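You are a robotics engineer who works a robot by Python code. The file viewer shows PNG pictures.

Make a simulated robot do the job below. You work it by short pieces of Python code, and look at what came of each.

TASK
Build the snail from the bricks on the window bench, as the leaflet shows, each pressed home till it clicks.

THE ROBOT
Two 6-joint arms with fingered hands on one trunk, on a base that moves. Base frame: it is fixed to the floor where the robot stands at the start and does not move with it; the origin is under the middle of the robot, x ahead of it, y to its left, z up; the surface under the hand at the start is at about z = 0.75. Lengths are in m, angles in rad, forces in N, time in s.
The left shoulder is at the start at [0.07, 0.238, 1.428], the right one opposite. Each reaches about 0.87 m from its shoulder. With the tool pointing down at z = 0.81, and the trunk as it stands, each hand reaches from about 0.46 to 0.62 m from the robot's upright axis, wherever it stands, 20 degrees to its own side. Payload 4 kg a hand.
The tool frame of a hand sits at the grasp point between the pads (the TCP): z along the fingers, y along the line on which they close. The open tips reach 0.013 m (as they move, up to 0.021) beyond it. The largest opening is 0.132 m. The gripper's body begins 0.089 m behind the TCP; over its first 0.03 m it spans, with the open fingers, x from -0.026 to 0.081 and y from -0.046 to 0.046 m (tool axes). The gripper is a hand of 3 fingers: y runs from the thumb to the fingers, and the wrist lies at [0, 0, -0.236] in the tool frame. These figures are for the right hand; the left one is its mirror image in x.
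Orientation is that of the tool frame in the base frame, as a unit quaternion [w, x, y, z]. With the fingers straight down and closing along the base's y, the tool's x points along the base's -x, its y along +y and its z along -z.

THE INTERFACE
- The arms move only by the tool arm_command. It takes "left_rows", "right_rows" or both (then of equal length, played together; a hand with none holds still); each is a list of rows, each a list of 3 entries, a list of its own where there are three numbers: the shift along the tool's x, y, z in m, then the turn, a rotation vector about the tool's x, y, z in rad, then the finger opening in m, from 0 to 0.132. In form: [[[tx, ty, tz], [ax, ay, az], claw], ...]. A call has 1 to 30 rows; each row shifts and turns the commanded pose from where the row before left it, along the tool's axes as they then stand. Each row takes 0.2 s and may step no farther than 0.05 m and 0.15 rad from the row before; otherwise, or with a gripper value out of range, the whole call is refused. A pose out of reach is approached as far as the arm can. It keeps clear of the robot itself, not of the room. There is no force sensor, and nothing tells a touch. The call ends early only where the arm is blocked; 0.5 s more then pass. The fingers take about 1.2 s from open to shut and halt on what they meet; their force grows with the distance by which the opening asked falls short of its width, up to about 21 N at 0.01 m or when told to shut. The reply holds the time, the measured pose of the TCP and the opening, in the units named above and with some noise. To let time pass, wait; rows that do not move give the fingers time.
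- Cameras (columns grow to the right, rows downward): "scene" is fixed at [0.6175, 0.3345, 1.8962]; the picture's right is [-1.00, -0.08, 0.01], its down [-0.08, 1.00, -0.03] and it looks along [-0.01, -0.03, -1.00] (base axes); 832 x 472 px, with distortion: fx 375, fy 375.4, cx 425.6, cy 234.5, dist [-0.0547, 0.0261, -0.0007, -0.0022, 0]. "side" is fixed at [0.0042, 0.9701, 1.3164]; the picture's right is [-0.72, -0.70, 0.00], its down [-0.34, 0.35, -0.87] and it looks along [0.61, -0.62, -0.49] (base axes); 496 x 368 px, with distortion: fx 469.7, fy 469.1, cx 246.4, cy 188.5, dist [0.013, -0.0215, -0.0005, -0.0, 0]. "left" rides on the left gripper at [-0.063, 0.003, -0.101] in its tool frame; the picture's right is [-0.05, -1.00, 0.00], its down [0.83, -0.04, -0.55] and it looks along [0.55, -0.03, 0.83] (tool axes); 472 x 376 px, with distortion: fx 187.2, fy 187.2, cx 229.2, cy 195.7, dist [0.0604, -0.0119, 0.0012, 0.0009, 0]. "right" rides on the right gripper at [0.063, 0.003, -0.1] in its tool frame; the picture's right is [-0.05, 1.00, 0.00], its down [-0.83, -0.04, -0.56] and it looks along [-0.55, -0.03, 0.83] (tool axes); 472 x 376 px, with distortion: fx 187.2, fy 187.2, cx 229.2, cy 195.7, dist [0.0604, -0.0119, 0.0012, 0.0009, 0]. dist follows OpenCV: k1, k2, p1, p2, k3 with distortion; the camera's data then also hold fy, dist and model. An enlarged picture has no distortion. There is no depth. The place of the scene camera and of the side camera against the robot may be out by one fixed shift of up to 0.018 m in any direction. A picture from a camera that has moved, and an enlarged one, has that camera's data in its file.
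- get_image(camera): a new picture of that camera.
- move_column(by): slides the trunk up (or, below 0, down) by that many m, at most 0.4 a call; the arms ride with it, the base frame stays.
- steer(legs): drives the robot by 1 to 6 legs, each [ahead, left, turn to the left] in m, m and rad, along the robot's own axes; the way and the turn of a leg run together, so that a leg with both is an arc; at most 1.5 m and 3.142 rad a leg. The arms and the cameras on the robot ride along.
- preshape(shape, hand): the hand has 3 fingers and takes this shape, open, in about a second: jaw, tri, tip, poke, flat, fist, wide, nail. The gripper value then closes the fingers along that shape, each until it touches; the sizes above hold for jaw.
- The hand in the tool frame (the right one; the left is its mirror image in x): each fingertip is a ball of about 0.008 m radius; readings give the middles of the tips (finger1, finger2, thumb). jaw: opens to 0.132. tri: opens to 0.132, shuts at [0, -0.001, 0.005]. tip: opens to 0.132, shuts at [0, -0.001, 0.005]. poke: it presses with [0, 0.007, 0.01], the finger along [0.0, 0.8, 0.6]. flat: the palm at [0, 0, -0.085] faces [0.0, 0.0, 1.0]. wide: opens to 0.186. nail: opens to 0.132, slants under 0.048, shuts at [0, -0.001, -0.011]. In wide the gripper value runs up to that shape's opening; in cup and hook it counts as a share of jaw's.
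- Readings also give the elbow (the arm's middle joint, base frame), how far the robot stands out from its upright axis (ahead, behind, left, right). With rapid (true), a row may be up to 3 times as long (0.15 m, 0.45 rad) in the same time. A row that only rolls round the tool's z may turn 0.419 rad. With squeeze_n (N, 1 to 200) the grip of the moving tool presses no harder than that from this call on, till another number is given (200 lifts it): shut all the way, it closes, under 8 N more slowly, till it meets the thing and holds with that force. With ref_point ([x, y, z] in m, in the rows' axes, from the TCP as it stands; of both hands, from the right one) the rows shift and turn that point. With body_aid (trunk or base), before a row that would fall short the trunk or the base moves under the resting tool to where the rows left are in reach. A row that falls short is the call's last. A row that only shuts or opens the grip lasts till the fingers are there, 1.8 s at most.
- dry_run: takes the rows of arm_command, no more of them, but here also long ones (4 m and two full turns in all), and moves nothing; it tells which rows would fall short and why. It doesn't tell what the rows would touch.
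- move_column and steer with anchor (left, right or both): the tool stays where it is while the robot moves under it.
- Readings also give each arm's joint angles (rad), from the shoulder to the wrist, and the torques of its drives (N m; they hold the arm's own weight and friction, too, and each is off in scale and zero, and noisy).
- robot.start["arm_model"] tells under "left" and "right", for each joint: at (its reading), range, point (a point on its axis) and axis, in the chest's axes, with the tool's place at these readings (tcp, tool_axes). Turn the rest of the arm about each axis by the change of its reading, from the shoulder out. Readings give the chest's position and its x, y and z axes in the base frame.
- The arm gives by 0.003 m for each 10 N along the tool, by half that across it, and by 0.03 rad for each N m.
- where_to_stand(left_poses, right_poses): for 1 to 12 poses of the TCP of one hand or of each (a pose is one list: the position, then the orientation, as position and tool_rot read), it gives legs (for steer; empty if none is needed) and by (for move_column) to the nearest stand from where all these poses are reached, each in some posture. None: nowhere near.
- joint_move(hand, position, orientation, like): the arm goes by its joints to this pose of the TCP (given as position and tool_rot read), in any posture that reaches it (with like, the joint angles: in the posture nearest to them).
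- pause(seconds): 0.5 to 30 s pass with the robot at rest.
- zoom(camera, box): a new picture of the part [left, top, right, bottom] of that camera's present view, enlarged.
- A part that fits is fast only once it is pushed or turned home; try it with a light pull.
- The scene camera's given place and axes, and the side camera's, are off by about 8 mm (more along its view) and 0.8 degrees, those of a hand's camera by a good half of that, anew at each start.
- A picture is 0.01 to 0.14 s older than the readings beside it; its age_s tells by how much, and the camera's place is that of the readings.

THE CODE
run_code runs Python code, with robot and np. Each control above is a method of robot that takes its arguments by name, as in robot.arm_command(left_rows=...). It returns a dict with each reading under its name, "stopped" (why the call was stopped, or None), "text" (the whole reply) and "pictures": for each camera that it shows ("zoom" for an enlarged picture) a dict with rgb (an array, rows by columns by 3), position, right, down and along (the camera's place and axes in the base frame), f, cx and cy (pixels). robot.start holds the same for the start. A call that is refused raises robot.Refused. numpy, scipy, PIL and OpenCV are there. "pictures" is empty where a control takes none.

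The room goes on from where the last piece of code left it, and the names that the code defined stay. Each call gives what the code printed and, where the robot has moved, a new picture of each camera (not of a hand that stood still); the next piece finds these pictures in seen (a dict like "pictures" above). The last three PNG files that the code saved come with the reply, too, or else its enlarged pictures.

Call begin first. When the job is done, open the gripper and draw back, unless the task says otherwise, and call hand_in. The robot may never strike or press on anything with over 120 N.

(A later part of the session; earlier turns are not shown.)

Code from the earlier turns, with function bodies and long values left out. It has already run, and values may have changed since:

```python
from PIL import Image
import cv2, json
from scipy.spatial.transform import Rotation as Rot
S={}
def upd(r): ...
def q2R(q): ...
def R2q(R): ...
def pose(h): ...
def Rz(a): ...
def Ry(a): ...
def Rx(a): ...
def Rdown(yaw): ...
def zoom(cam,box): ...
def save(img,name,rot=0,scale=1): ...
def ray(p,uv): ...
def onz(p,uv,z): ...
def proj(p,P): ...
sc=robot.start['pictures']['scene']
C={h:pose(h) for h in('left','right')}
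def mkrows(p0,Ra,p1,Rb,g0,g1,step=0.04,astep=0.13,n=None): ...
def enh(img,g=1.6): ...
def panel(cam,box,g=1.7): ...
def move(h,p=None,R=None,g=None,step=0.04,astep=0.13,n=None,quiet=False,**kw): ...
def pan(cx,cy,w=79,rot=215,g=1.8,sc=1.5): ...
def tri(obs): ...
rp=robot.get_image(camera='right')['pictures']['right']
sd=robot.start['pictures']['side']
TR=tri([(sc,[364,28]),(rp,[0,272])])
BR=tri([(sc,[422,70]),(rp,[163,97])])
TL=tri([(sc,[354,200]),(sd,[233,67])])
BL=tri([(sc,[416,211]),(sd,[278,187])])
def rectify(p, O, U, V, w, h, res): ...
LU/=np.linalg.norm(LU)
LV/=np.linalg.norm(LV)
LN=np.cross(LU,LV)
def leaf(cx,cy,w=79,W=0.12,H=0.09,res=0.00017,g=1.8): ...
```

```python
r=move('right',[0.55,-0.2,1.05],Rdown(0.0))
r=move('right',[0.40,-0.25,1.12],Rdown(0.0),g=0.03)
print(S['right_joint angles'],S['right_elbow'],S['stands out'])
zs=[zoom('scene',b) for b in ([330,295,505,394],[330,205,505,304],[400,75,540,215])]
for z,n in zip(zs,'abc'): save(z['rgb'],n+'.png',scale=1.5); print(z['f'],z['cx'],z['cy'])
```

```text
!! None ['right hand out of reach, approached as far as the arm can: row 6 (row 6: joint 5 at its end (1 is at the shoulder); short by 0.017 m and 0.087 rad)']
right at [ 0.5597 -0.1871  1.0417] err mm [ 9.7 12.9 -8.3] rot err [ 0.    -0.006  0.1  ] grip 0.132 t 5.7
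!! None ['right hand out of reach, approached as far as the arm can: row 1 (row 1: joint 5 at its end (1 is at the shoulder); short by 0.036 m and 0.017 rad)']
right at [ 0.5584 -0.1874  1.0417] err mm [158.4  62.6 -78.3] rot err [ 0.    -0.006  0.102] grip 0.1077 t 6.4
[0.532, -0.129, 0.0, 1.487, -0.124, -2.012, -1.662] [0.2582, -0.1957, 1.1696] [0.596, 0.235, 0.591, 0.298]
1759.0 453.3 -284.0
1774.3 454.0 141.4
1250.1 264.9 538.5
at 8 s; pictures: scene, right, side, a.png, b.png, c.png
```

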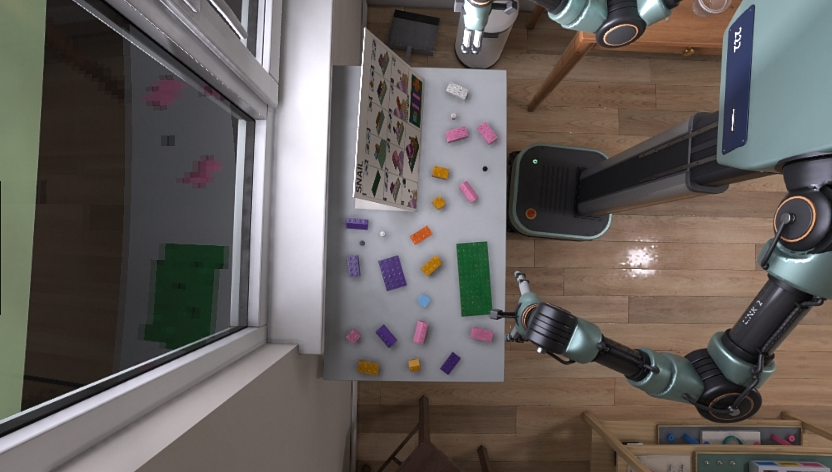

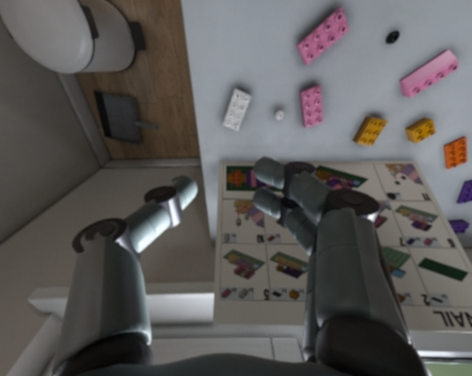

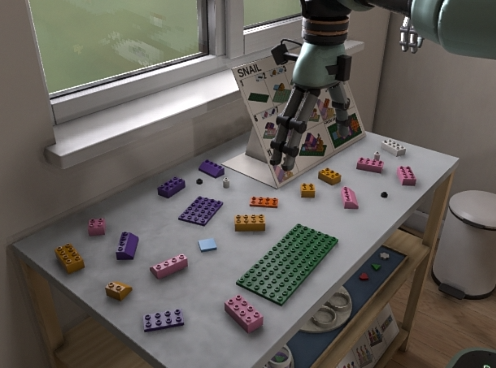

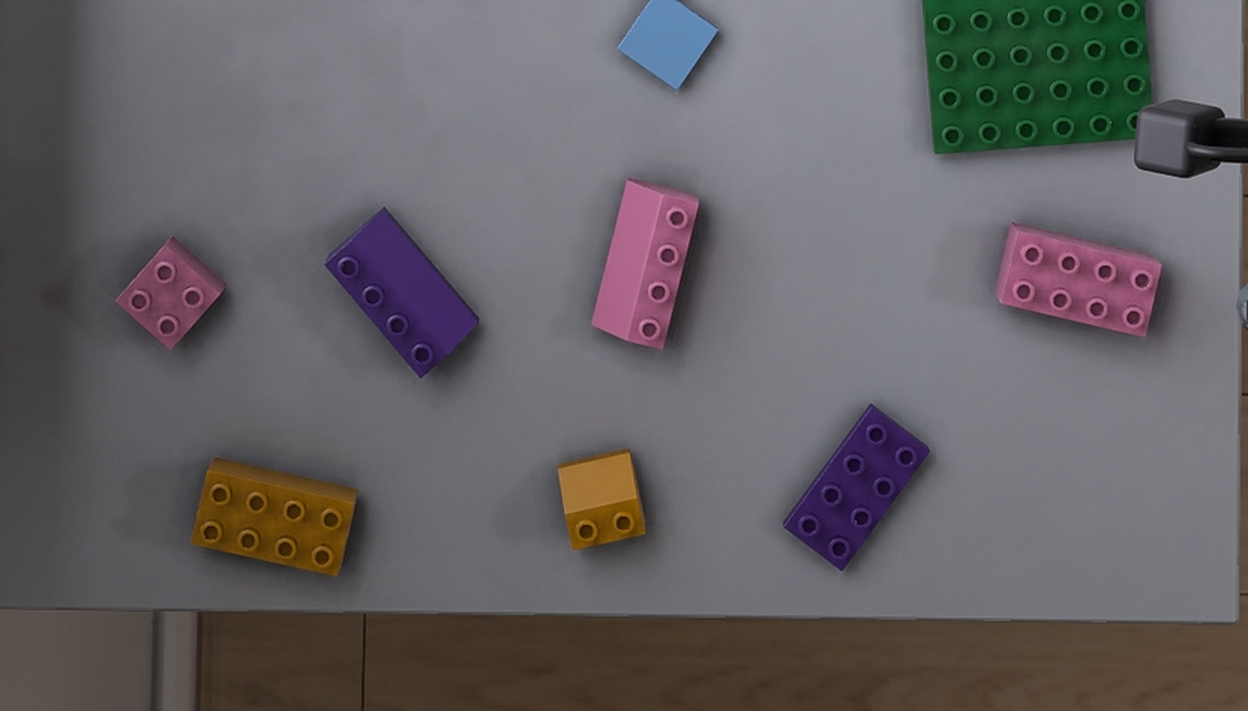

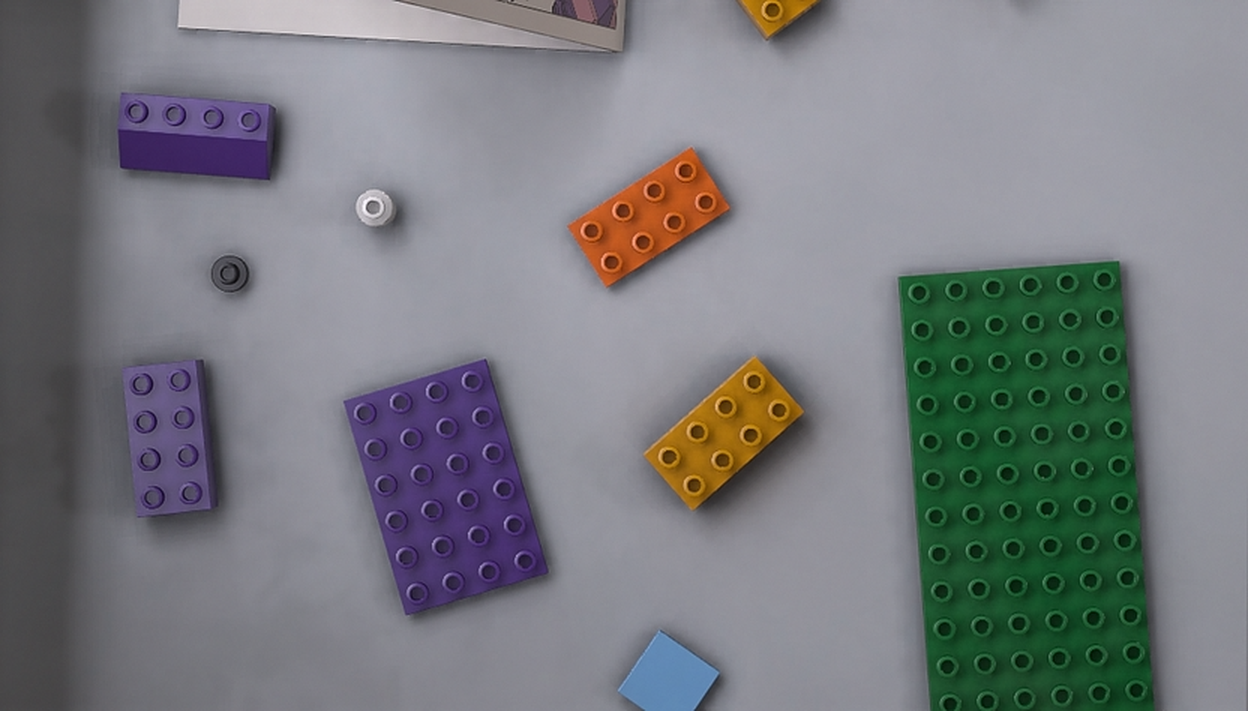

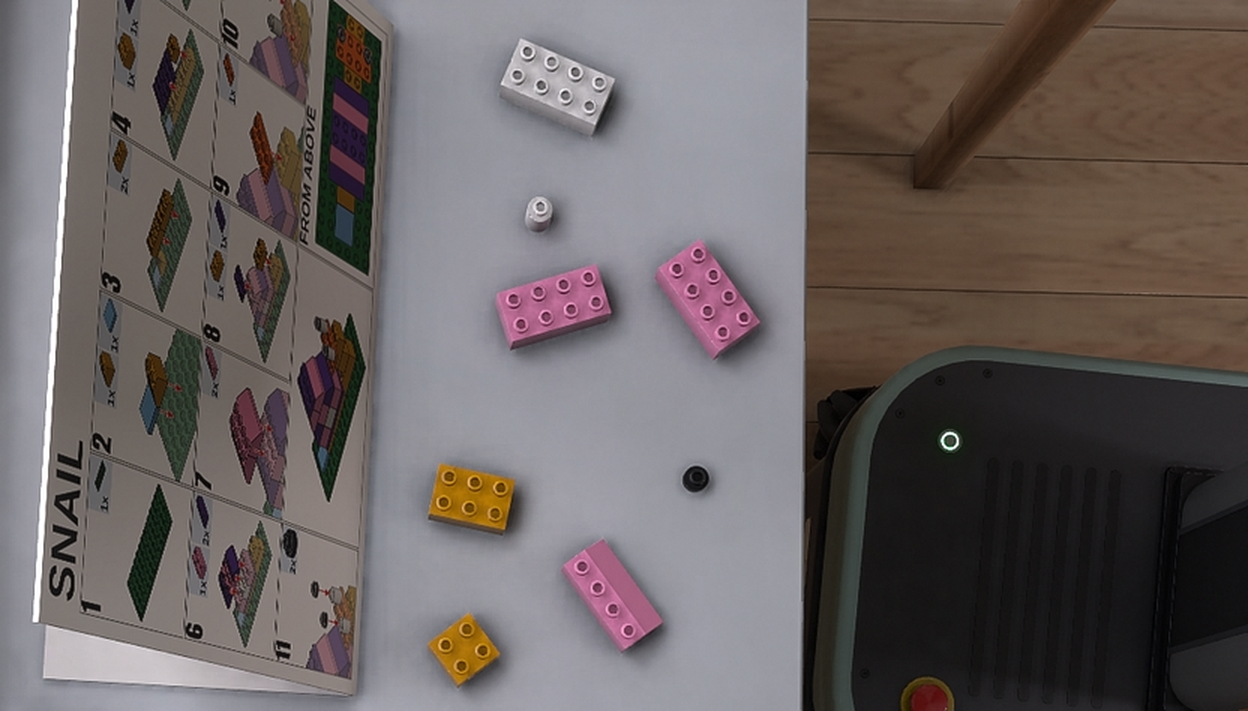

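```python
from scipy.optimize import least_squares
AM=robot.start['arm_model']
def fk(h,q):
    m=AM[h]; R=np.eye(3); t=np.zeros(3); pts=[]
    for i in range(7):
        a=np.array(m['axis'][i]); p=np.array(m['point'][i])
        pts.append(R@p+t)
        if np.linalg.norm(a)<.5: continue
        Ri=Rot.from_rotvec(a/np.linalg.norm(a)*(q[i]-m['at'][i])).as_matrix()
        t=t+R@(p-Ri@p); R=R@Ri
    return R@np.array(m['tcp'])+t, R@np.array(m['tool_axes']).T, pts
idx=[0,1,3,4,5,6]
def ik(h,p,R,q0=None):
    q0=np.array(S[h+'_joint angles'] if q0 is None else q0,float)
    def f(x):
        q=np.zeros(7);q[idx]=x; pp,RR,_=fk(h,q)
        return np.r_[pp-p,0.3*Rot.from_matrix(RR@R.T).as_rotvec()]
    s=least_squares(f,q0[idx]); q=np.zeros(7); q[idx]=s.x
    return q,np.linalg.norm(s.fun)
def inlim(h,q,m=0.02):
    rg=np.array(AM[h]['range']); return all((q[i]>rg[i,0]+m)and(q[i]<rg[i,1]-m) for i in idx)
q0=[0.4,0.3,0,1.3,0.3,-1.7,0.3]
for dz in (-0.66,-0.6,-0.55,-0.5,-0.45,-0.4,-0.35):
    print('tcp z rel chest',dz)
    for y in (0.1,0.2,0.3,0.4,0.5):
        s=''
        for x in np.arange(0.3,0.76,0.025):
            q,e=ik('left',np.array([x,y,dz]),Rdown(-1.57),q0)
            s+=('#' if inlim('left',q) and q[1]>-0.28 else 'l') if e<1e-4 else '.'
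        print(y,s)
```

```text
tcp z rel chest -0.66
0.1 llllll###..........
0.2 ##########.........
0.3 ##########.........
0.4 #########..........
0.5 #######............
tcp z rel chest -0.6
0.1 llllllll###........
0.2 ############.......
0.3 ############.......
0.4 ###########........
0.5 #########..........
tcp z rel chest -0.55
0.1 llllllllll###......
0.2 #############......
0.3 #############......
0.4 ############.......
0.5 ###########........
tcp z rel chest -0.5
0.1 lllllllllll###.....
0.2 ##############.....
0.3 ##############.....
0.4 #############......
0.5 ############.......
tcp z rel chest -0.45
0.1 llllllllllll###....
0.2 ###ll##########....
0.3 ###############....
0.4 ##############.....
0.5 ..###########......
tcp z rel chest -0.4
0.1 .lllllllllll###....
0.2 llllllllll######...
0.3 #lllllllll######...
0.4 .##############....
0.5 ...##########......
tcp z rel chest -0.35
0.1 ..lllllllllll###...
0.2 lllllllllllll###...
0.3 lllllllllllll###...
0.4 ..####lllll####....
0.5 ....##########.....
at 8 s; pictures: none, as the robot has not moved
```

```python
def chest(): return np.array(S['chest position']),np.array(S['chest axes']).T
for q in ([-0.2,0.05,0,2.3,0,0,-1.57],[-0.3,0.05,0,2.35,0,0.5,-1.57],[-0.3,0.05,0,2.35,0,-0.5,-1.57],[0,0.05,0,2.4,0,0.6,-1.57]):
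    p,R,pts=fk('right',q); cp,cR=chest(); print(q,cp+cR@p,(cR@R)[:,2],cp+pts[3],cp+pts[5])
# sill corner and bench corners
print('sill',tri([(sc,[322,353]),(sd,[61,154])]),tri([(sc,[299,345]),(sd,[49,147])]))
print('bench far-left',tri([(sc,[324,380]),(sd,[12,247])]),'front right',tri([(sc,[507,70]),(sd,[458,158])]))
print('plate',tri([(sc,[457.3,243.2]),(sd,[299,223])]),tri([(sc,[461,316]),(sd,[237,286])]))
```

```text
[-0.2, 0.05, 0, 2.3, 0, 0, -1.57] [ 0.5259 -0.2362  1.3607] [0.8629 0.033  0.5043] [ 0.0353 -0.253   1.108 ] [ 0.3223 -0.2438  1.242 ]
[-0.3, 0.05, 0, 2.35, 0, 0.5, -1.57] [ 0.4281 -0.2321  1.428 ] [0.5571 0.0474 0.8291] [ 0.0035 -0.253   1.1129] [ 0.2969 -0.2431  1.2324]
[-0.3, 0.05, 0, 2.35, 0, -0.5, -1.57] [ 0.5328 -0.2401  1.2271] [ 0.9997  0.0136 -0.0209] [ 0.0035 -0.253   1.1129] [ 0.2969 -0.2431  1.2324]
[0, 0.05, 0, 2.4, 0, 0.6, -1.57] [ 0.3671 -0.2312  1.5538] [0.1409 0.049  0.9888] [ 0.0995 -0.253   1.1077] [ 0.3341 -0.2427  1.3205]
sill [0.8507 0.6268 0.9212] [0.9172 0.6174 0.9111]
bench far-left [0.8772 0.7563 0.7511] front right [ 0.3936 -0.2337  0.7671]
plate [0.5048 0.3102 0.7675] [0.4735 0.5279 0.7517]
at 8 s; pictures: none, as the robot has not moved
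```

```python
q=[0,0.05,0,2.35,0,0.5,-1.57]
p,R,pts=fk('right',q); cp,cR=chest()
r=upd(robot.joint_move(hand='right',position=(cp+cR@p).tolist(),orientation=R2q(cR@R),like=q))
C['right']=pose('right'); print(S['right_joint angles'],S['right_position'],S['stands out'])
C['left']=pose('left')
r=move('left',[0.44,0.42,0.88],Rdown(-1.45))
print(r['text'])
```

```text
Traceback (most recent call last):
  File "code12", line 4, in <module>
    r=upd(robot.joint_move(hand='right',position=(cp+cR@p).tolist(),orientation=R2q(cR@R),like=q))
          ~~~~~~~~~~~~~~~~^^^^^^^^^^^^^^^^^^^^^^^^^^^^^^^^^^^^^^^^^^^^^^^^^^^^^^^^^^^^^^^^^^^^^^^
Refused: it found no way there; nothing moved
at 8 s; pictures: scene, side
```

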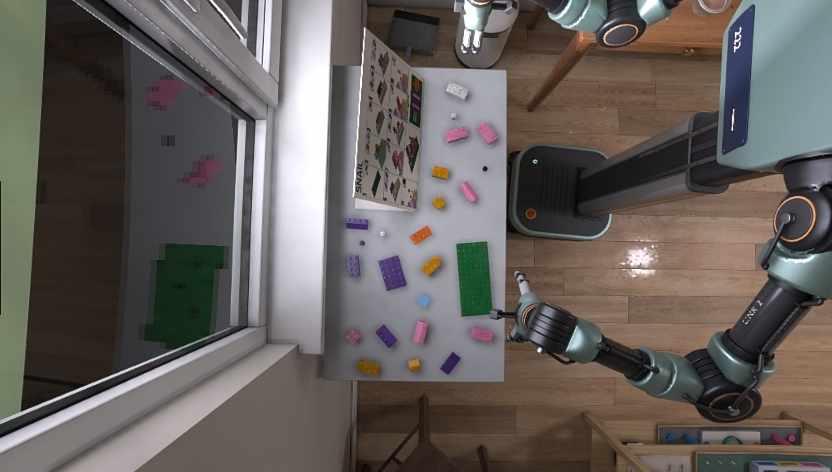

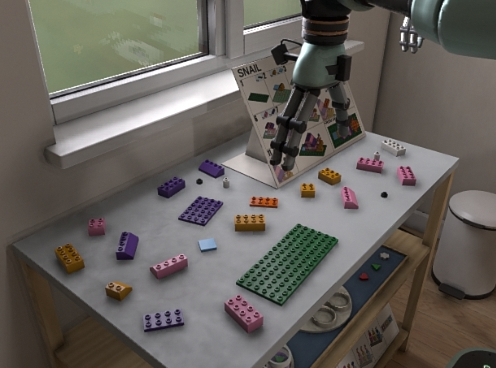

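```python
qa=np.array(S['right_joint angles']); qb=np.array([-0.2,0.08,0,2.3,0,-0.45,-1.6])
cp,cR=chest()
C['right']=pose('right')
for s in (0.25,0.5,0.75,1):
    p,R,_=fk('right',qa+(qb-qa)*s)
    r=move('right',cp+cR@p,cR@R,g=0.02)
    if r['bad']: break
print(S['right_joint angles'],S['right_position'],S['stands out'])
C['left']=pose('left')
r=move('left',[0.44,0.42,0.88],Rdown(-1.45))
print(r['text'])
```

```text
right at [ 0.5956 -0.2186  1.0384] err mm [-1.5 -1.5  0.8] rot err [-0.004  0.002 -0.004] grip 0.0189 t 8.9
right at [ 0.6175 -0.2415  1.0793] err mm [-0.4 -1.1  0.4] rot err [ 0.002 -0.001 -0.006] grip 0.0189 t 10.4
right at [ 0.6058 -0.2519  1.1574] err mm [-1.  -1.9 -0.6] rot err [ 0.001 -0.002  0.001] grip 0.0189 t 12.3
right at [ 0.5558 -0.2448  1.261 ] err mm [-1.7 -2.   0.7] rot err [-0.001 -0.001 -0.004] grip 0.0189 t 13.6
[-0.215, 0.103, 0.0, 2.309, -0.026, -0.442, -1.553] [0.5558, -0.2448, 1.261] [0.574, 0.235, 0.59, 0.321]
left at [0.438  0.4207 0.8824] err mm [-2.   0.7  2.4] rot err [-0.001  0.001 -0.   ] grip 0.1323 t 17.1
time: 17.1
left_position: [0.438, 0.4207, 0.8824]
left_tool_rot: [0.0, 0.663, 0.748, -0.001]
left_grip_width: 0.1323
left_shape: jaw
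left_fingertips: [[-0.0118, 0.0736, 0.0043], [0.0123, 0.0746, 0.0053], [-0.0002, -0.0751, 0.0036]]
left_joint angles: [0.08, 0.496, 0.0, 1.464, 0.494, -1.557, 0.073]
left_joint torques: [6.8, 7.54, -0.11, 3.23, 0.09, -0.04, -0.01]
left_elbow: [0.1226, 0.3898, 1.1484]
right_position: [0.556, -0.245, 1.2606]
right_tool_rot: [0.734, -0.043, 0.677, -0.032]
right_grip_width: 0.0189
right_shape: jaw
right_fingertips: [[0.012, 0.0184, 0.0057], [-0.0114, 0.0181, 0.005], [0.0002, -0.0192, 0.0042]]
right_joint angles: [-0.216, 0.103, 0.0, 2.309, -0.028, -0.442, -1.553]
right_joint torques: [4.83, 2.79, -1.06, 7.39, -0.1, 0.86, 0.13]
right_elbow: [0.0308, -0.2677, 1.1097]
left joints allow a turn about the tool's z of: [2.967, -2.793]
trunk travel left (down, up): [-0.874, 0.066]
robot x, y, heading: [-0.003, -0.0009, -0.003]
stands out: [0.574, 0.235, 0.47, 0.321]
chest position: [0.002, 0.0009, 1.4283]
chest axes: [[1.0, 0.0, -0.0015], [0.0, 1.0, -0.0006], [0.0015, 0.0006, 1.0]]
at 17 s; pictures: scene, right, left, side
```

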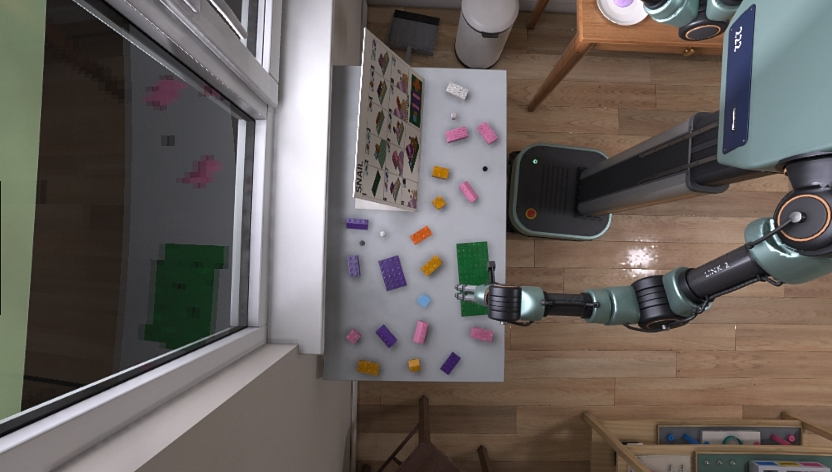

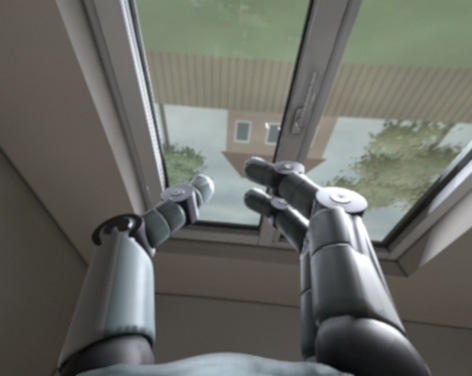

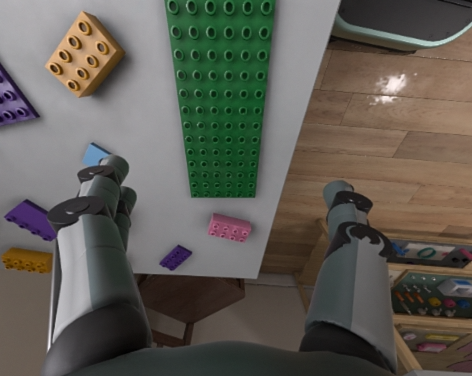

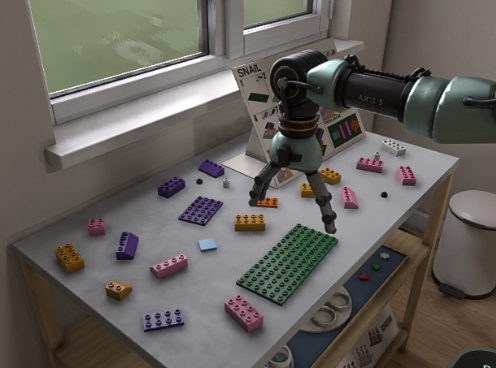

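```python
def shot(cam='left',box=None):
    r=robot.get_image(camera=cam) if box is None else robot.zoom(camera=cam,box=[float(b) for b in box])
    p=r['pictures'][cam if box is None else 'zoom']; return r,p
r,p=shot('left',[150,0,290,112]); print(r.keys(), r['text']); print({k:v for k,v in p.items() if k!='rgb'})
save(p['rgb'],'a.png',scale=2)
r,p=shot('left',[165,105,285,201]); save(p['rgb'],'b.png',scale=2)
for i in range(4):
    r,p=shot('left'); print(p['position'],p['right'],p['along'],r.get('left_position'),r.get('left_tool_rot'))
for i in range(3):
    r=upd(robot.pause(seconds=0.5)); print(r['left_position'],r['left_tool_rot'],r['left_joint torques'],r['robot x, y, heading'])
```

```text
dict_keys(['stopped', 'text', '3.43 times; it has an f, cx and cy of its own', 'pictures']) 3.43 times; it has an f, cx and cy of its own
{'position': array([0.4479, 0.359 , 0.9824]), 'right': array([-0.9845, -0.175 ,  0.0036]), 'down': array([-0.1435,  0.8193,  0.5551]), 'along': array([-0.1   ,  0.546 , -0.8318]), 'f': 642.5, 'cx': 266.8, 'cy': 646.7, 'age_s': 0.036}
[0.4479 0.359  0.9824] [-0.9845 -0.175   0.0036] [-0.1     0.546  -0.8318] None None
[0.4479 0.359  0.9824] [-0.9845 -0.175   0.0036] [-0.1     0.546  -0.8318] None None
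[0.4479 0.359  0.9824] [-0.9845 -0.175   0.0036] [-0.1     0.546  -0.8318] None None
[0.4479 0.359  0.9824] [-0.9845 -0.175   0.0036] [-0.1     0.546  -0.8318] None None
[0.4396, 0.4213, 0.881] [0.0, 0.663, 0.749, -0.001] [7.17, 7.09, -0.11, 3.33, 0.11, -0.06, 0.02] [-0.003, -0.0009, -0.003]
[0.4397, 0.4212, 0.8811] [0.0, 0.663, 0.749, -0.001] [6.94, 7.23, -0.01, 3.35, 0.07, -0.04, 0.02] [-0.003, -0.0009, -0.003]
[0.4396, 0.4212, 0.8811] [0.0, 0.663, 0.749, -0.001] [7.06, 7.43, 0.03, 3.45, 0.07, -0.05, 0.01] [-0.003, -0.0009, -0.003]
at 19 s; pictures: scene, side, a.png, b.png
```

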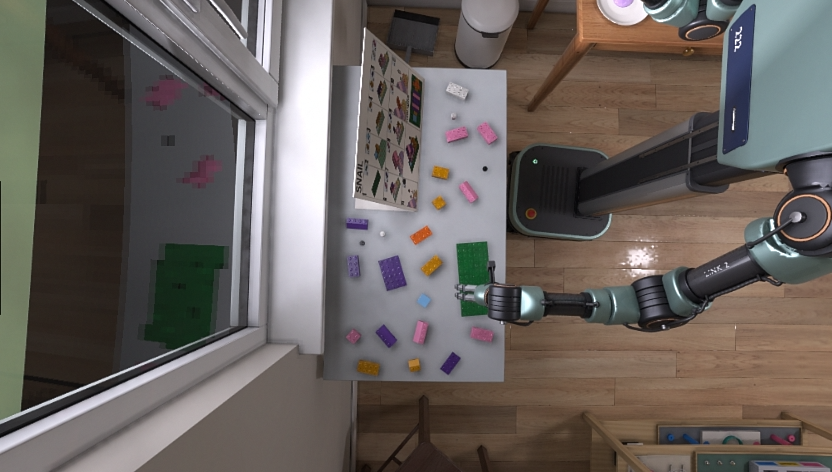

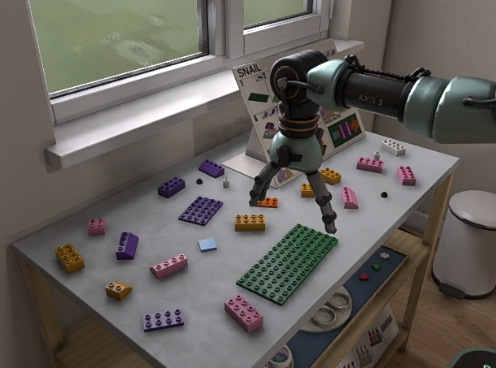

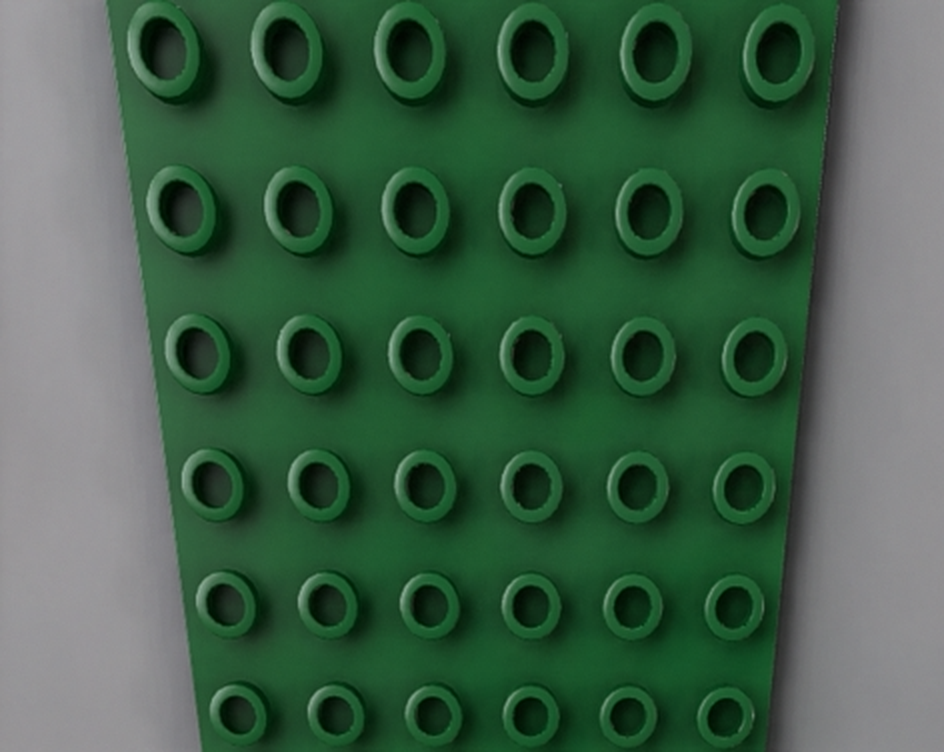

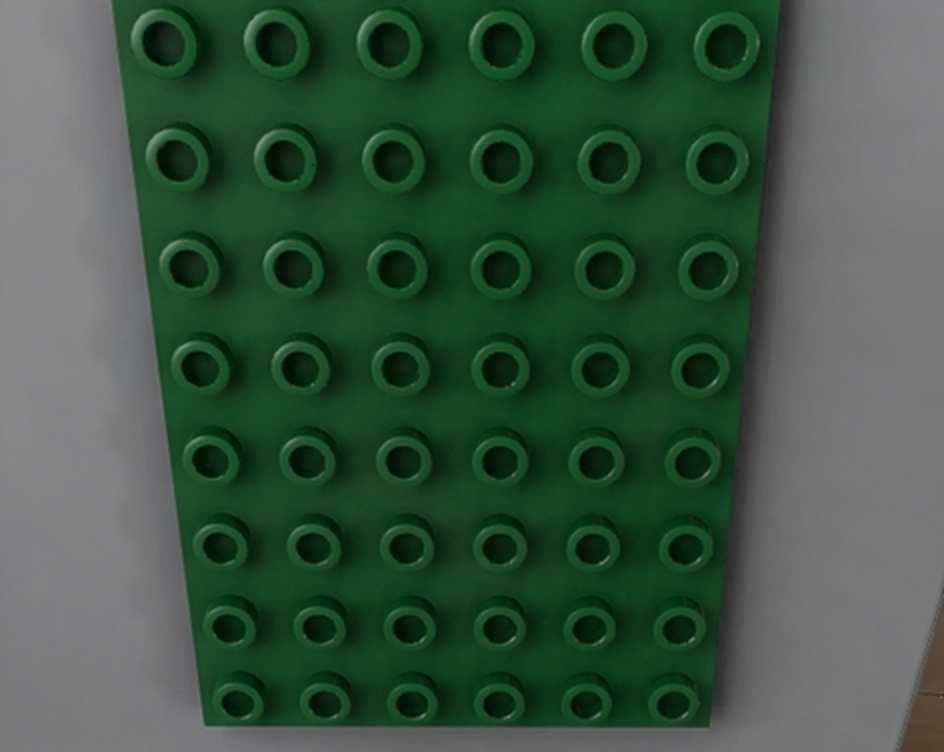

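```python
from scipy import ndimage as ndi
# nominal mount, from settled readings
r,p=shot('left'); pt,Rt=pose('left')
def camR(p):
    M=np.c_[p['right'],p['down'],p['along']]; u,_,v=np.linalg.svd(M); return u@v
print(Rt.T@(p['position']-pt)); print(Rt.T@camR(p))
p0=robot.start['pictures']['left']; Rs=q2R(robot.start['left_tool_rot']); print(Rs.T@(p0['position']-np.array(robot.start['left_position']))); print(Rs.T@camR(p0))
CAL=np.zeros(7)
def fix(p,cal=None):
    cal=CAL if cal is None else cal
    Rc=camR(p); R=Rc@Rot.from_rotvec(cal[3:6]).as_matrix()
    q=dict(p); q['raw']=p; q['position']=p['position']+Rc@cal[:3]; q['right'],q['down'],q['along']=R.T
    q['f']=p['f']*(1+cal[6])
    if 'fy' in p: q['fy']=p['fy']*(1+cal[6])
    return q
def ringkern(res,ri=0.0030,ro=0.0047,sig=0.00025,wo=0.5):
    n=int((ro+3*sig)/res)+1; y,x=np.mgrid[-n:n+1,-n:n+1]*res; rr=np.hypot(x,y)+1e-9
    w=np.exp(-(rr-ri)**2/2/sig**2)/ri-wo*np.exp(-(rr-ro)**2/2/sig**2)/ro
    w/=np.abs(w).sum()
    return (w*x/rr).astype(np.float32),(w*y/rr).astype(np.float32)
def plane_img(p,c,R,w,h,res):
    O=c-R[:,0]*w/2-R[:,1]*h/2
    return rectify(p,O,R[:,0],R[:,1],w,h,res),O
def ringmap(img,res,**k):
    g=np.log(img.astype(np.float32).mean(2)+15); g=cv2.GaussianBlur(g,(0,0),1.2)
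    gx=cv2.Sobel(g,cv2.CV_32F,1,0,ksize=3); gy=cv2.Sobel(g,cv2.CV_32F,0,1,ksize=3)
    m=np.hypot(gx,gy); s=1/(m+0.12); valid=cv2.erode((img.sum(2)>0).astype(np.uint8),np.ones((9,9)))
    gx*=s*valid; gy*=s*valid
    kx,ky=ringkern(res,**k)
    return cv2.filter2D(gx,-1,kx)+cv2.filter2D(gy,-1,ky)
def peaks(m,thr,rad):
    mx=ndi.maximum_filter(m,size=rad); ys,xs=np.nonzero((m==mx)&(m>thr)); out=[]
    for y,x in zip(ys,xs):
        if 0<y<m.shape[0]-1 and 0<x<m.shape[1]-1:
            dx=0.5*(m[y,x-1]-m[y,x+1])/(m[y,x-1]-2*m[y,x]+m[y,x+1]-1e-12); dy=0.5*(m[y-1,x]-m[y+1,x])/(m[y-1,x]-2*m[y,x]+m[y+1,x]-1e-12)
            out.append([x+dx,y+dy,m[y,x]])
    return np.array(out).reshape(-1,3)
def studs(p,c,R,w,h,res=0.00015,thr=0.25,**k):
    img,O=plane_img(p,c,R,w,h,res); m=ringmap(img,res,**k); pk=peaks(m,thr,int(0.012/res))
    P=O+pk[:,:1]*res*R[:,0]+pk[:,1:2]*res*R[:,1]
    return P,pk,img
r,p=shot('left',[140,0,300,200])
P,pk,img=studs(p,np.array([0.445,0.43,0.765]),Rz(0.12),0.13,0.22)
im=img.copy()
for x,y,s in pk: cv2.circle(im,(int(x),int(y)),20,(255,0,0),1); cv2.putText(im,'%.2f'%s,(int(x),int(y)),0,0.5,(255,255,255))
save(im,'a.png',scale=0.7); print(P[:14])
```

```text
[-0.0629  0.0017 -0.1006]
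[[-0.0534  0.8294  0.5561]
 [-0.9986 -0.044  -0.0303]
 [-0.0006 -0.5569  0.8306]]
[-0.0619  0.0036 -0.1024]
[[-0.0494  0.8316  0.5532]
 [-0.9988 -0.042  -0.0261]
 [ 0.0015 -0.5538  0.8326]]
[[0.4558 0.3207 0.765 ]
 [0.4708 0.3231 0.765 ]
 [0.4858 0.3258 0.765 ]
 [0.5007 0.3285 0.765 ]
 [0.4234 0.3306 0.765 ]
 [0.4383 0.3332 0.765 ]
 [0.4533 0.3357 0.765 ]
 [0.4683 0.3383 0.765 ]
 [0.4833 0.3409 0.765 ]
 [0.4982 0.3434 0.765 ]
 [0.4208 0.3456 0.765 ]
 [0.4358 0.3481 0.765 ]
 [0.4508 0.3507 0.765 ]
 [0.4657 0.3533 0.765 ]]
at 19 s; pictures: a.png
```

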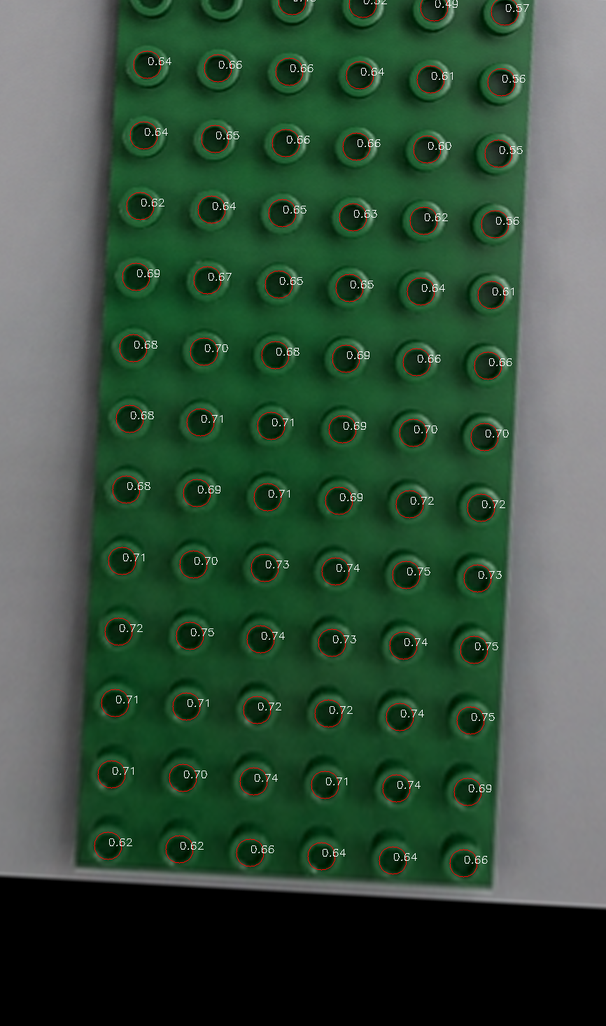

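```python
def settle(t=0.6): return upd(robot.pause(seconds=t))
def boxof(p,P,m=6):
    uv=proj(p,P); lo=uv.min(0)-m; hi=uv.max(0)+m
    H,W=p['rgb'].shape[:2]
    lo=np.maximum(lo,0); hi=np.minimum(hi,[W,H]); return [lo[0],lo[1],hi[0],hi[1]]
PC=np.array([0.447,0.416,0.757]); PY=0.168
def rectpts(c,yaw,w,h): 
    R=Rz(yaw); return np.array([c+R@np.array([a*w/2,b*h/2,0]) for a in(-1,1) for b in(-1,1)])
cal=[]
def calview(pos,R):
    r=move('left',pos,R)
    if r['bad']: return
    settle(1.0); pt,Rt=pose('left'); _,full=shot('left')
    print('   mount',Rt.T@(full['position']-pt),Rot.from_matrix(Rt.T@camR(full)).as_rotvec())
    views=[]
    for s in(-1,1):
        c=PC+Rz(PY)@np.array([0,s*0.056,0])
        b=boxof(full,rectpts(c,PY,0.1,0.115))
        if b[2]-b[0]>30 and b[3]-b[1]>30: views.append(shot('left',b)[1])
    cal.append(dict(pt=pt,Rt=Rt,full=full,views=views,q=S['left_joint angles']))
calview([0.44,0.42,0.88],Rdown(-1.45))
calview([0.45,0.39,0.82],Rdown(-1.40))
calview([0.44,0.42,0.83],Rdown(-0.6))
calview([0.43,0.42,0.84],Rdown(0.2))
calview([0.47,0.40,0.83],Rdown(-2.2))
calview([0.46,0.42,0.84],Rdown(-3.0))
calview([0.45,0.44,0.83],Rdown(-3.9))
```

```text
left at [0.4396 0.4213 0.8811] err mm [-0.4  1.3  1.1] rot err [-0.001  0.001  0.001] grip 0.1323 t 18.9
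   mount [-0.063   0.0017 -0.1006] [-0.453   0.4788 -1.5721]
left at [0.4489 0.3899 0.8226] err mm [-1.1 -0.1  2.6] rot err [-0.     0.003 -0.002] grip 0.1323 t 20.8
   mount [-0.0635  0.0029 -0.1004] [-0.448   0.4728 -1.5717]
left at [0.4379 0.4211 0.8318] err mm [-2.1  1.1  1.8] rot err [-0.003 -0.003 -0.001] grip 0.1323 t 23.5
   mount [-0.0646  0.0026 -0.1014] [-0.4488  0.4788 -1.5721]
left at [0.4287 0.42   0.8412] err mm [-1.3  0.   1.2] rot err [-0.004  0.002 -0.002] grip 0.1323 t 26.3
   mount [-0.0618  0.0046 -0.1018] [-0.4502  0.4768 -1.5703]
left at [0.4697 0.4015 0.8316] err mm [-0.3  1.5  1.6] rot err [-0.005  0.004 -0.005] grip 0.1323 t 31.4
   mount [-0.0658  0.0024 -0.1007] [-0.4524  0.478  -1.5714]
left at [0.4582 0.4206 0.8423] err mm [-1.8  0.6  2.3] rot err [-0.     0.002 -0.006] grip 0.1323 t 34.1
   mount [-0.0618  0.0042 -0.1013] [-0.4489  0.4762 -1.572 ]
left at [0.4482 0.4411 0.832 ] err mm [-1.8  1.1  2. ] rot err [-0.004 -0.005 -0.006] grip 0.1323 t 36.9
   mount [-0.062   0.004  -0.1009] [-0.4516  0.4776 -1.5688]
at 38 s; pictures: scene, left, side, 088_zoom.png, 092_zoom.png, 093_zoom.png
```

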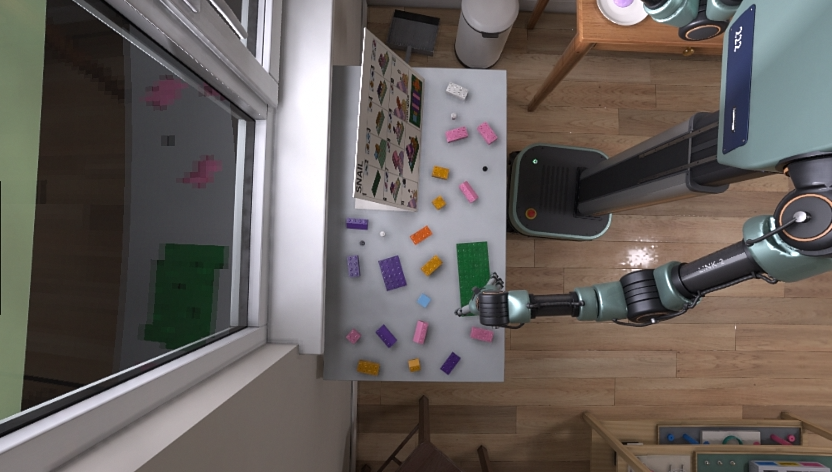

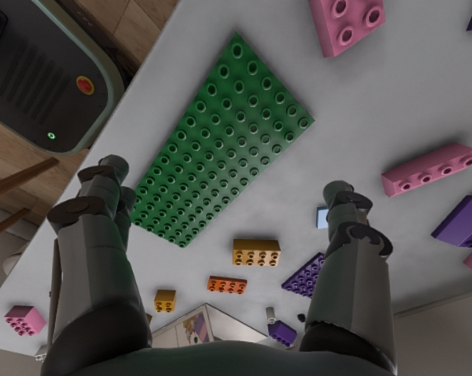

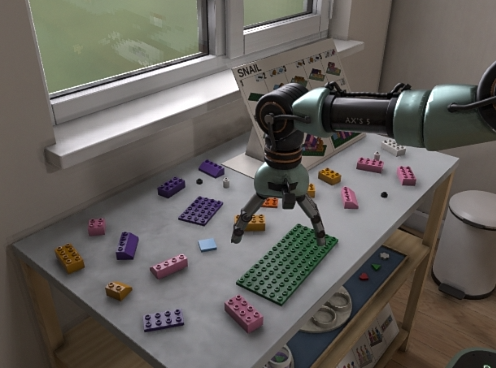

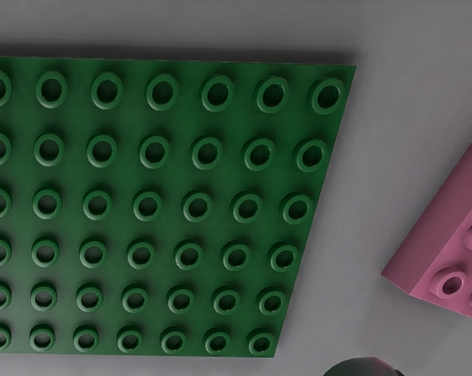

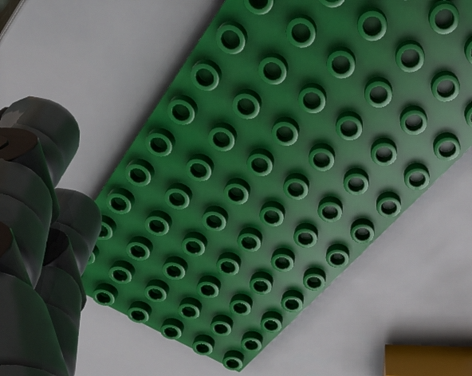

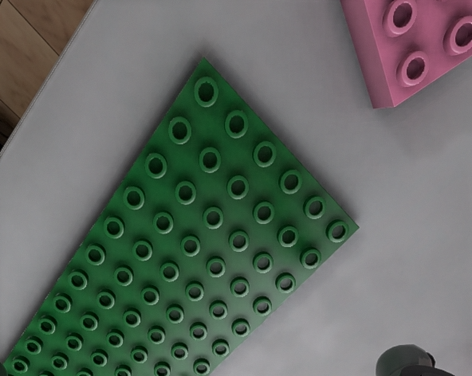

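```python
PITCH=0.016
def grid(nx,ny): return np.array([[(i-(nx-1)/2),(j-(ny-1)/2),0] for i in range(nx) for j in range(ny)])
GB=grid(6,14)
def norm_uv(p,P):
    d=np.atleast_2d(P)-p['position']; return np.c_[d@p['right'],d@p['down']]/(d@p['along'])[:,None]
def plate_obs(c,PC,PY):
    Ps=[];Ns=[]
    for v in c['views']:
        P,pk,img=studs(v,PC,Rz(PY),0.13,0.26,thr=0.5)
        uv=proj(v,P); ok=(uv[:,0]>25)&(uv[:,0]<447)&(uv[:,1]>25)&(uv[:,1]<351)
        P=P[ok]; Ps.append(P); Ns.append(norm_uv(v,P))
    P=np.vstack(Ps);N=np.vstack(Ns)
    L=(P-PC)@Rz(PY)
    return L,N
import itertools
ims=[]
for c in cal:
    L,N=plate_obs(c,PC,PY); c['L']=L;c['N']=N
    print(len(L),L.min(0)[:2]*1000,L.max(0)[:2]*1000)
    im=np.full((520,260,3),255,np.uint8)
    for g in GB*PITCH: cv2.circle(im,(int(130+g[0]*2000),int(260+g[1]*2000)),6,(0,0,0),1)
    for g in L: cv2.circle(im,(int(130+g[0]*2000),int(260+g[1]*2000)),2,(255,0,0),-1)
    ims.append(im)
save(np.hstack(ims),'a.png',scale=0.8)
```

```text
72 [-39.3792 -80.9942] [39.9573 93.1985]
83 [ -40.5717 -114.5399] [38.8851 91.0097]
103 [ -43.1434 -116.1996] [36.7083 89.8328]
89 [ -45.3699 -118.787 ] [34.2966 87.3395]
105 [ -37.4084 -115.6192] [41.9489 89.4667]
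73 [ -33.5391 -120.13  ] [46.1997 85.9094]
99 [ -36.6934 -123.4152] [42.9889 83.1706]
at 38 s; pictures: a.png
```

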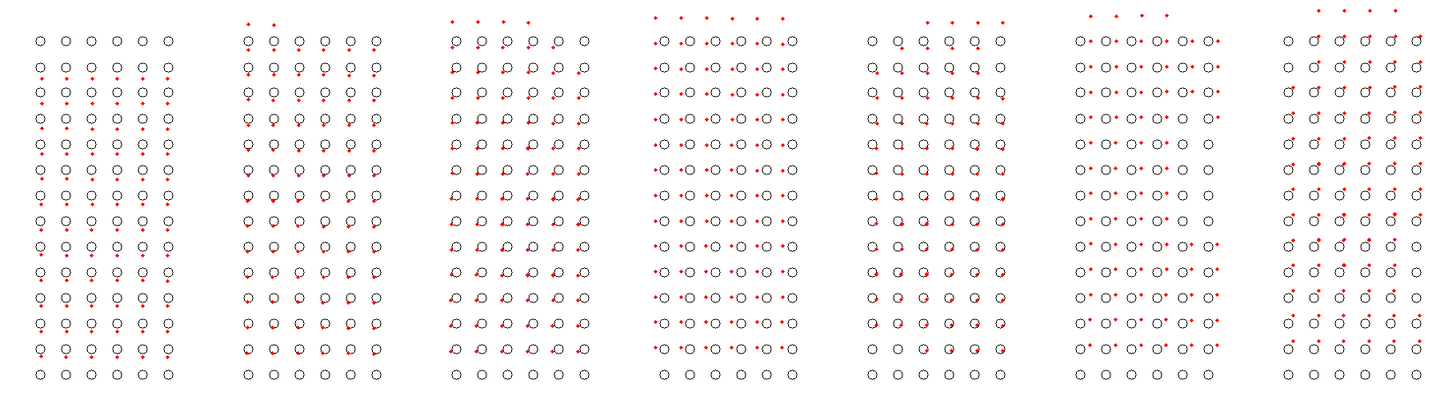

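```python
for c in cal:
    L=c['L'][:,:2]+[0,0.016]
    off=np.angle(np.exp(2j*np.pi*(L/PITCH-0.5)).mean(0))/2/np.pi*PITCH
    c['g']=np.c_[np.round((L-off)/PITCH-0.5)+0.5,np.zeros(len(L))]
    ok,rv,tv=cv2.solvePnP(c['g']*PITCH,c['N'].copy(),np.eye(3),None)
    Rp=cv2.Rodrigues(rv)[0]; X=c['g']*PITCH@Rp.T+tv.ravel()
    print(off*1000,c['g'].min(0),c['g'].max(0),'rms mm',np.sqrt((((X[:,:2]/X[:,2:]-c['N'])*X[:,2:])**2).mean())*1000)
    c['Rpc']=Rp;c['tpc']=tv.ravel()
M0R=Rot.from_rotvec([-0.4503,0.4772,-1.5712]).as_matrix(); M0t=np.array([-0.063,0.003,-0.101])
def solve(src,fit_scale=True):
    def res(x):
        out=[]
        for c in cal:
            if src=='tool': pt,Rt=c['pt'],c['Rt']; Rc=Rt@M0R; pc=pt+Rt@M0t
            else: Rc=camR(c['full']); pc=c['full']['position']
            pc=pc+Rc@x[:3]; Rc=Rc@Rot.from_rotvec(x[3:6]).as_matrix()
            W=(c['g']*x[12])@Rot.from_rotvec(x[9:12]).as_matrix().T+x[6:9]
            X=(W-pc)@Rc
            out.append((X[:,:2]/X[:,2:]*(1+x[13])-c['N'])*X[:,2:]*1000)
        return out
    x0=np.r_[np.zeros(6),0.45,0.40,0.757,0,0,PY,0.016,0]
    s=least_squares(lambda x:np.r_[np.vstack(res(x)).ravel(),(x[12]-0.016)*(0 if fit_scale else 1e7),x[13]*1e5,x[:3]*200],x0,x_scale='jac')
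    print(src,np.round(s.x,5),'rms',np.sqrt((s.fun**2).mean()))
    print(np.array([o.mean(0) for o in res(s.x)]).T)
    return s.x
xt=solve('tool');xc=solve('cam');xt=solve('tool',False);xc=solve('cam',False)
```

```text
[0.401  5.8964] [-2.5 -4.5  0. ] [2.5 6.5 0. ] rms mm 0.029009818003746007
[-0.6491  3.8007] [-2.5 -6.5  0. ] [2.5 6.5 0. ] rms mm 0.052646130451283545
[-3.0186  2.5439] [-2.5 -6.5  0. ] [2.5 6.5 0. ] rms mm 0.0462642250421926
[-5.5206  0.3542] [-2.5 -6.5  0. ] [2.5 6.5 0. ] rms mm 0.02877942072279399
[2.2609 2.4648] [-2.5 -6.5  0. ] [2.5 6.5 0. ] rms mm 0.052443126868647306
[ 6.2906 -1.1149] [-2.5 -6.5  0. ] [2.5 6.5 0. ] rms mm 0.028864042098766352
[ 3.0077 -3.8084] [-2.5 -6.5  0. ] [2.5 6.5 0. ] rms mm 0.043292300348508304
tool [-0.0031 -0.0126  0.0099  0.0015  0.015  -0.0021  0.4503  0.4008  0.7403  0.0005 -0.0001  0.179   0.0159  0.    ] rms 0.6396858156714809
[[ 0.869  -0.9438  0.432  -1.229   0.4576  0.6239 -0.1319]
 [ 0.0543 -0.5057 -0.5616  0.2135 -0.1664  0.1619  0.8287]]
cam [ 0.0014  0.0001 -0.0055  0.0156 -0.0115  0.0211  0.4493  0.3996  0.7572 -0.0043  0.0026  0.1462  0.0161 -0.    ] rms 0.5638286741810734
[[ 0.25    0.1752 -0.2535  0.3104 -0.7936  0.3531  0.2377]
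 [-0.3622  0.1021  0.7604 -0.5189  0.2891 -1.2926  0.4997]]
tool [-0.0032 -0.012   0.0085  0.0012  0.0156 -0.0022  0.4503  0.4007  0.7411  0.0006  0.0001  0.1794  0.016   0.    ] rms 0.6424178613046472
[[ 0.8879 -0.9261  0.4419 -1.2598  0.3689  0.6378 -0.0594]
 [ 0.1018 -0.6181 -0.5317  0.2822 -0.1749  0.209   0.7701]]
cam [ 0.0015 -0.     -0.0048  0.0161 -0.0121  0.0211  0.4493  0.3997  0.7573 -0.0044  0.0024  0.1459  0.016  -0.    ] rms 0.5679036806450742
[[ 0.2306  0.1526 -0.2677  0.3469 -0.6892  0.3388  0.1528]
 [-0.413   0.2316  0.7224 -0.5963  0.2959 -1.3463  0.5696]]
at 38 s; pictures: none, as the robot has not moved
```

```python
for c in cal:
    Rcp=c['Rpc'].T; pcp=-Rcp@c['tpc']  # camera in plate frame
    c['Rcp']=Rcp;c['pcp']=pcp
    Rt=c['Rt']; Rw_t=Rt@M0R@Rcp.T; Rw_c=camR(c['full'])@Rcp.T
    print('cam in plate',pcp*1000,'| z plate by tool',(c['pt']+Rt@M0t)[2]-pcp[2],'by cam',c['full']['position'][2]-pcp[2])
    print('     rot by tool',Rot.from_matrix(Rz(-PY)@Rw_t).as_rotvec(),'by cam',Rot.from_matrix(Rz(-PY)@Rw_c).as_rotvec(), 'tilt in tool axes', Rt.T@Rot.from_matrix(Rz(-PY)@Rw_t).as_rotvec(),Rt.T@Rot.from_matrix(Rz(-PY)@Rw_c).as_rotvec())
save(np.zeros((8,8,3),np.uint8),'a.png')
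```

```text
cam in plate [ -7.7296 -45.1396 228.3197] | z plate by tool 0.7538590977940549 by cam 0.7534803007871459
     rot by tool [ 0.0057 -0.0005  0.0009] by cam [ 0.0083 -0.0015  0.002 ] tilt in tool axes [-0.0012  0.0056 -0.0009] [-0.0025  0.0081 -0.002 ]
cam in plate [  0.578  -76.9048 169.5794] | z plate by tool 0.7542206242565618 by cam 0.7536206242565618
     rot by tool [0.0118 0.0014 0.0041] by cam [0.0076 0.     0.0035] tilt in tool axes [-0.0006  0.0119 -0.0041] [-0.0012  0.0075 -0.0035]
cam in plate [ 42.2529 -22.4177 178.982 ] | z plate by tool 0.7542502542538034 by cam 0.7546180170008586
     rot by tool [0.0078 0.0033 0.0009] by cam [0.0066 0.0044 0.0023] tilt in tool axes [-0.0046  0.0072 -0.0008] [-0.003   0.0074 -0.0022]
cam in plate [ 49.4471  29.28   188.2642] | z plate by tool 0.7538173665890041 by cam 0.7546357709874892
     rot by tool [0.0004 0.0072 0.0024] by cam [0.0003 0.0069 0.0014] tilt in tool axes [-0.0018  0.0069 -0.0024] [-0.0017  0.0067 -0.0014]
cam in plate [-27.3452 -51.7447 179.0864] | z plate by tool 0.7539029322407389 by cam 0.7536135996754224
     rot by tool [ 0.0034 -0.0038  0.0031] by cam [ 0.0041 -0.0057  0.0034] tilt in tool axes [-0.001   0.005  -0.0031] [-0.0022  0.0066 -0.0034]
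cam in plate [-55.1886  16.9284 189.0479] | z plate by tool 0.7541520682910168 by cam 0.7544520682910169
     rot by tool [-0.0028 -0.01    0.0008] by cam [-0.0027 -0.0085  0.0014] tilt in tool axes [-0.0041  0.0096 -0.0008] [-0.0038  0.008  -0.0014]
cam in plate [-37.0487  91.6807 178.8336] | z plate by tool 0.7540858517535118 by cam 0.7539664010161683
     rot by tool [-0.0063 -0.0074  0.0033] by cam [-0.0072 -0.0082  0.0011] tilt in tool axes [ 0.0005  0.0097 -0.0033] [ 0.0004  0.0109 -0.0011]
at 38 s; pictures: a.png
```

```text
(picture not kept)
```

```python
cmds=[([0.44,0.42,0.88],-1.45),([0.45,0.39,0.82],-1.4),([0.44,0.42,0.83],-0.6),([0.43,0.42,0.84],0.2),([0.47,0.40,0.83],-2.2),([0.46,0.42,0.84],-3.0),([0.45,0.44,0.83],-3.9)]
for c,(p,y) in zip(cal,cmds): c['pcmd']=np.array(p);c['Rcmd']=Rdown(y)
def he(src,ret=False):
    def res(x):
        out=[]
        for c in cal:
            if src=='tool': pt,Rt=c['pt'],c['Rt']
            elif src=='cmd': pt,Rt=c['pcmd'],Rot.from_rotvec([x[10],x[11],0]).as_matrix()@c['Rcmd']
            elif src=='cam': Rt=camR(c['full'])@M0R.T; pt=c['full']['position']-Rt@M0t
            Rm=M0R@Rot.from_rotvec(x[3:6]).as_matrix(); tm=M0t+x[:3]
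            Rw=Rz(x[9]); Rc=Rw@c['Rcp']; pc=Rw@c['pcp']+x[6:9]
            Rt2=Rc@Rm.T; pt2=pc-Rt2@tm
            out.append(np.r_[(pt2-pt)*1000,Rot.from_matrix(Rt2@Rt.T).as_rotvec()*1000])
        return np.array(out)
    s=least_squares(lambda x:np.r_[(res(x)*[1,1,1,.3,.3,.3]).ravel(),x[2]*1000,x[10:12]*10],np.r_[np.zeros(6),0.45,0.4,0.754,PY,0,0],x_scale='jac')
    print(src,np.round(s.x,4)); print(np.round(res(s.x),2)); print('std',res(s.x).std(0))
    return s.x
for s in('tool','cam','cmd'): he(s)
```

```text
tool [-0.004   0.0014  0.      0.0082  0.0085 -0.0112  0.4503  0.4007  0.754   0.1843  0.      0.    ]
[[-1.37 -0.32  0.35  2.43  0.07  1.27]
 [ 1.13  0.03 -0.43 -3.27 -2.48 -1.88]
 [ 0.5  -0.42 -0.19 -2.09  1.9   1.37]
 [-0.53  0.99  0.3  -0.39  0.93 -0.18]
 [-0.5  -0.26  0.32  2.3  -2.1  -0.93]
 [ 0.22  0.61 -0.23  1.71  2.23  1.44]
 [ 0.55 -0.63 -0.12 -0.97  2.66 -1.12]]
std [0.7834 0.5472 0.2926 2.0789 1.9135 1.2674]
cam [-0.0043 -0.0011 -0.      0.008  -0.0097  0.0166  0.4493  0.3998  0.7541  0.151   0.      0.    ]
[[-0.07 -0.75  0.57 -0.31  0.42  0.14]
 [-0.08  0.23  0.45  0.57 -0.55 -1.34]
 [-0.68  0.88 -0.55 -0.74  0.89 -0.12]
 [ 0.49 -0.18 -0.49 -0.08  1.28  0.71]
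 [ 0.83 -0.12  0.51  1.22 -0.4  -1.21]
 [-1.16  0.13 -0.42  1.74  0.64  0.76]
 [ 0.67 -0.19 -0.07 -0.35  3.97  1.03]]
std [0.6753 0.4603 0.4662 0.8463 1.3982 0.8828]
cmd [-0.0041  0.0003  0.      0.0088 -0.0011  0.0035  0.4513  0.3998  0.7522  0.1697 -0.0014 -0.0001]
[[-0.47  0.31 -0.4   3.01  1.43  5.08]
 [ 0.59 -0.6   0.53 -1.25 -2.36 -1.22]
 [-0.02 -0.11 -0.14 -0.12 -3.84 -0.62]
 [-0.14  0.43 -0.44 -0.93  1.54 -2.88]
 [-0.17  0.12  0.08 -0.34  2.01 -1.55]
 [-0.15  0.13  0.13  3.08  1.69  0.85]
 [ 0.36 -0.29  0.24 -3.45 -0.46  0.34]]
std [0.3312 0.3318 0.3241 2.1725 2.1331 2.3658]
at 38 s; pictures: none, as the robot has not moved
```

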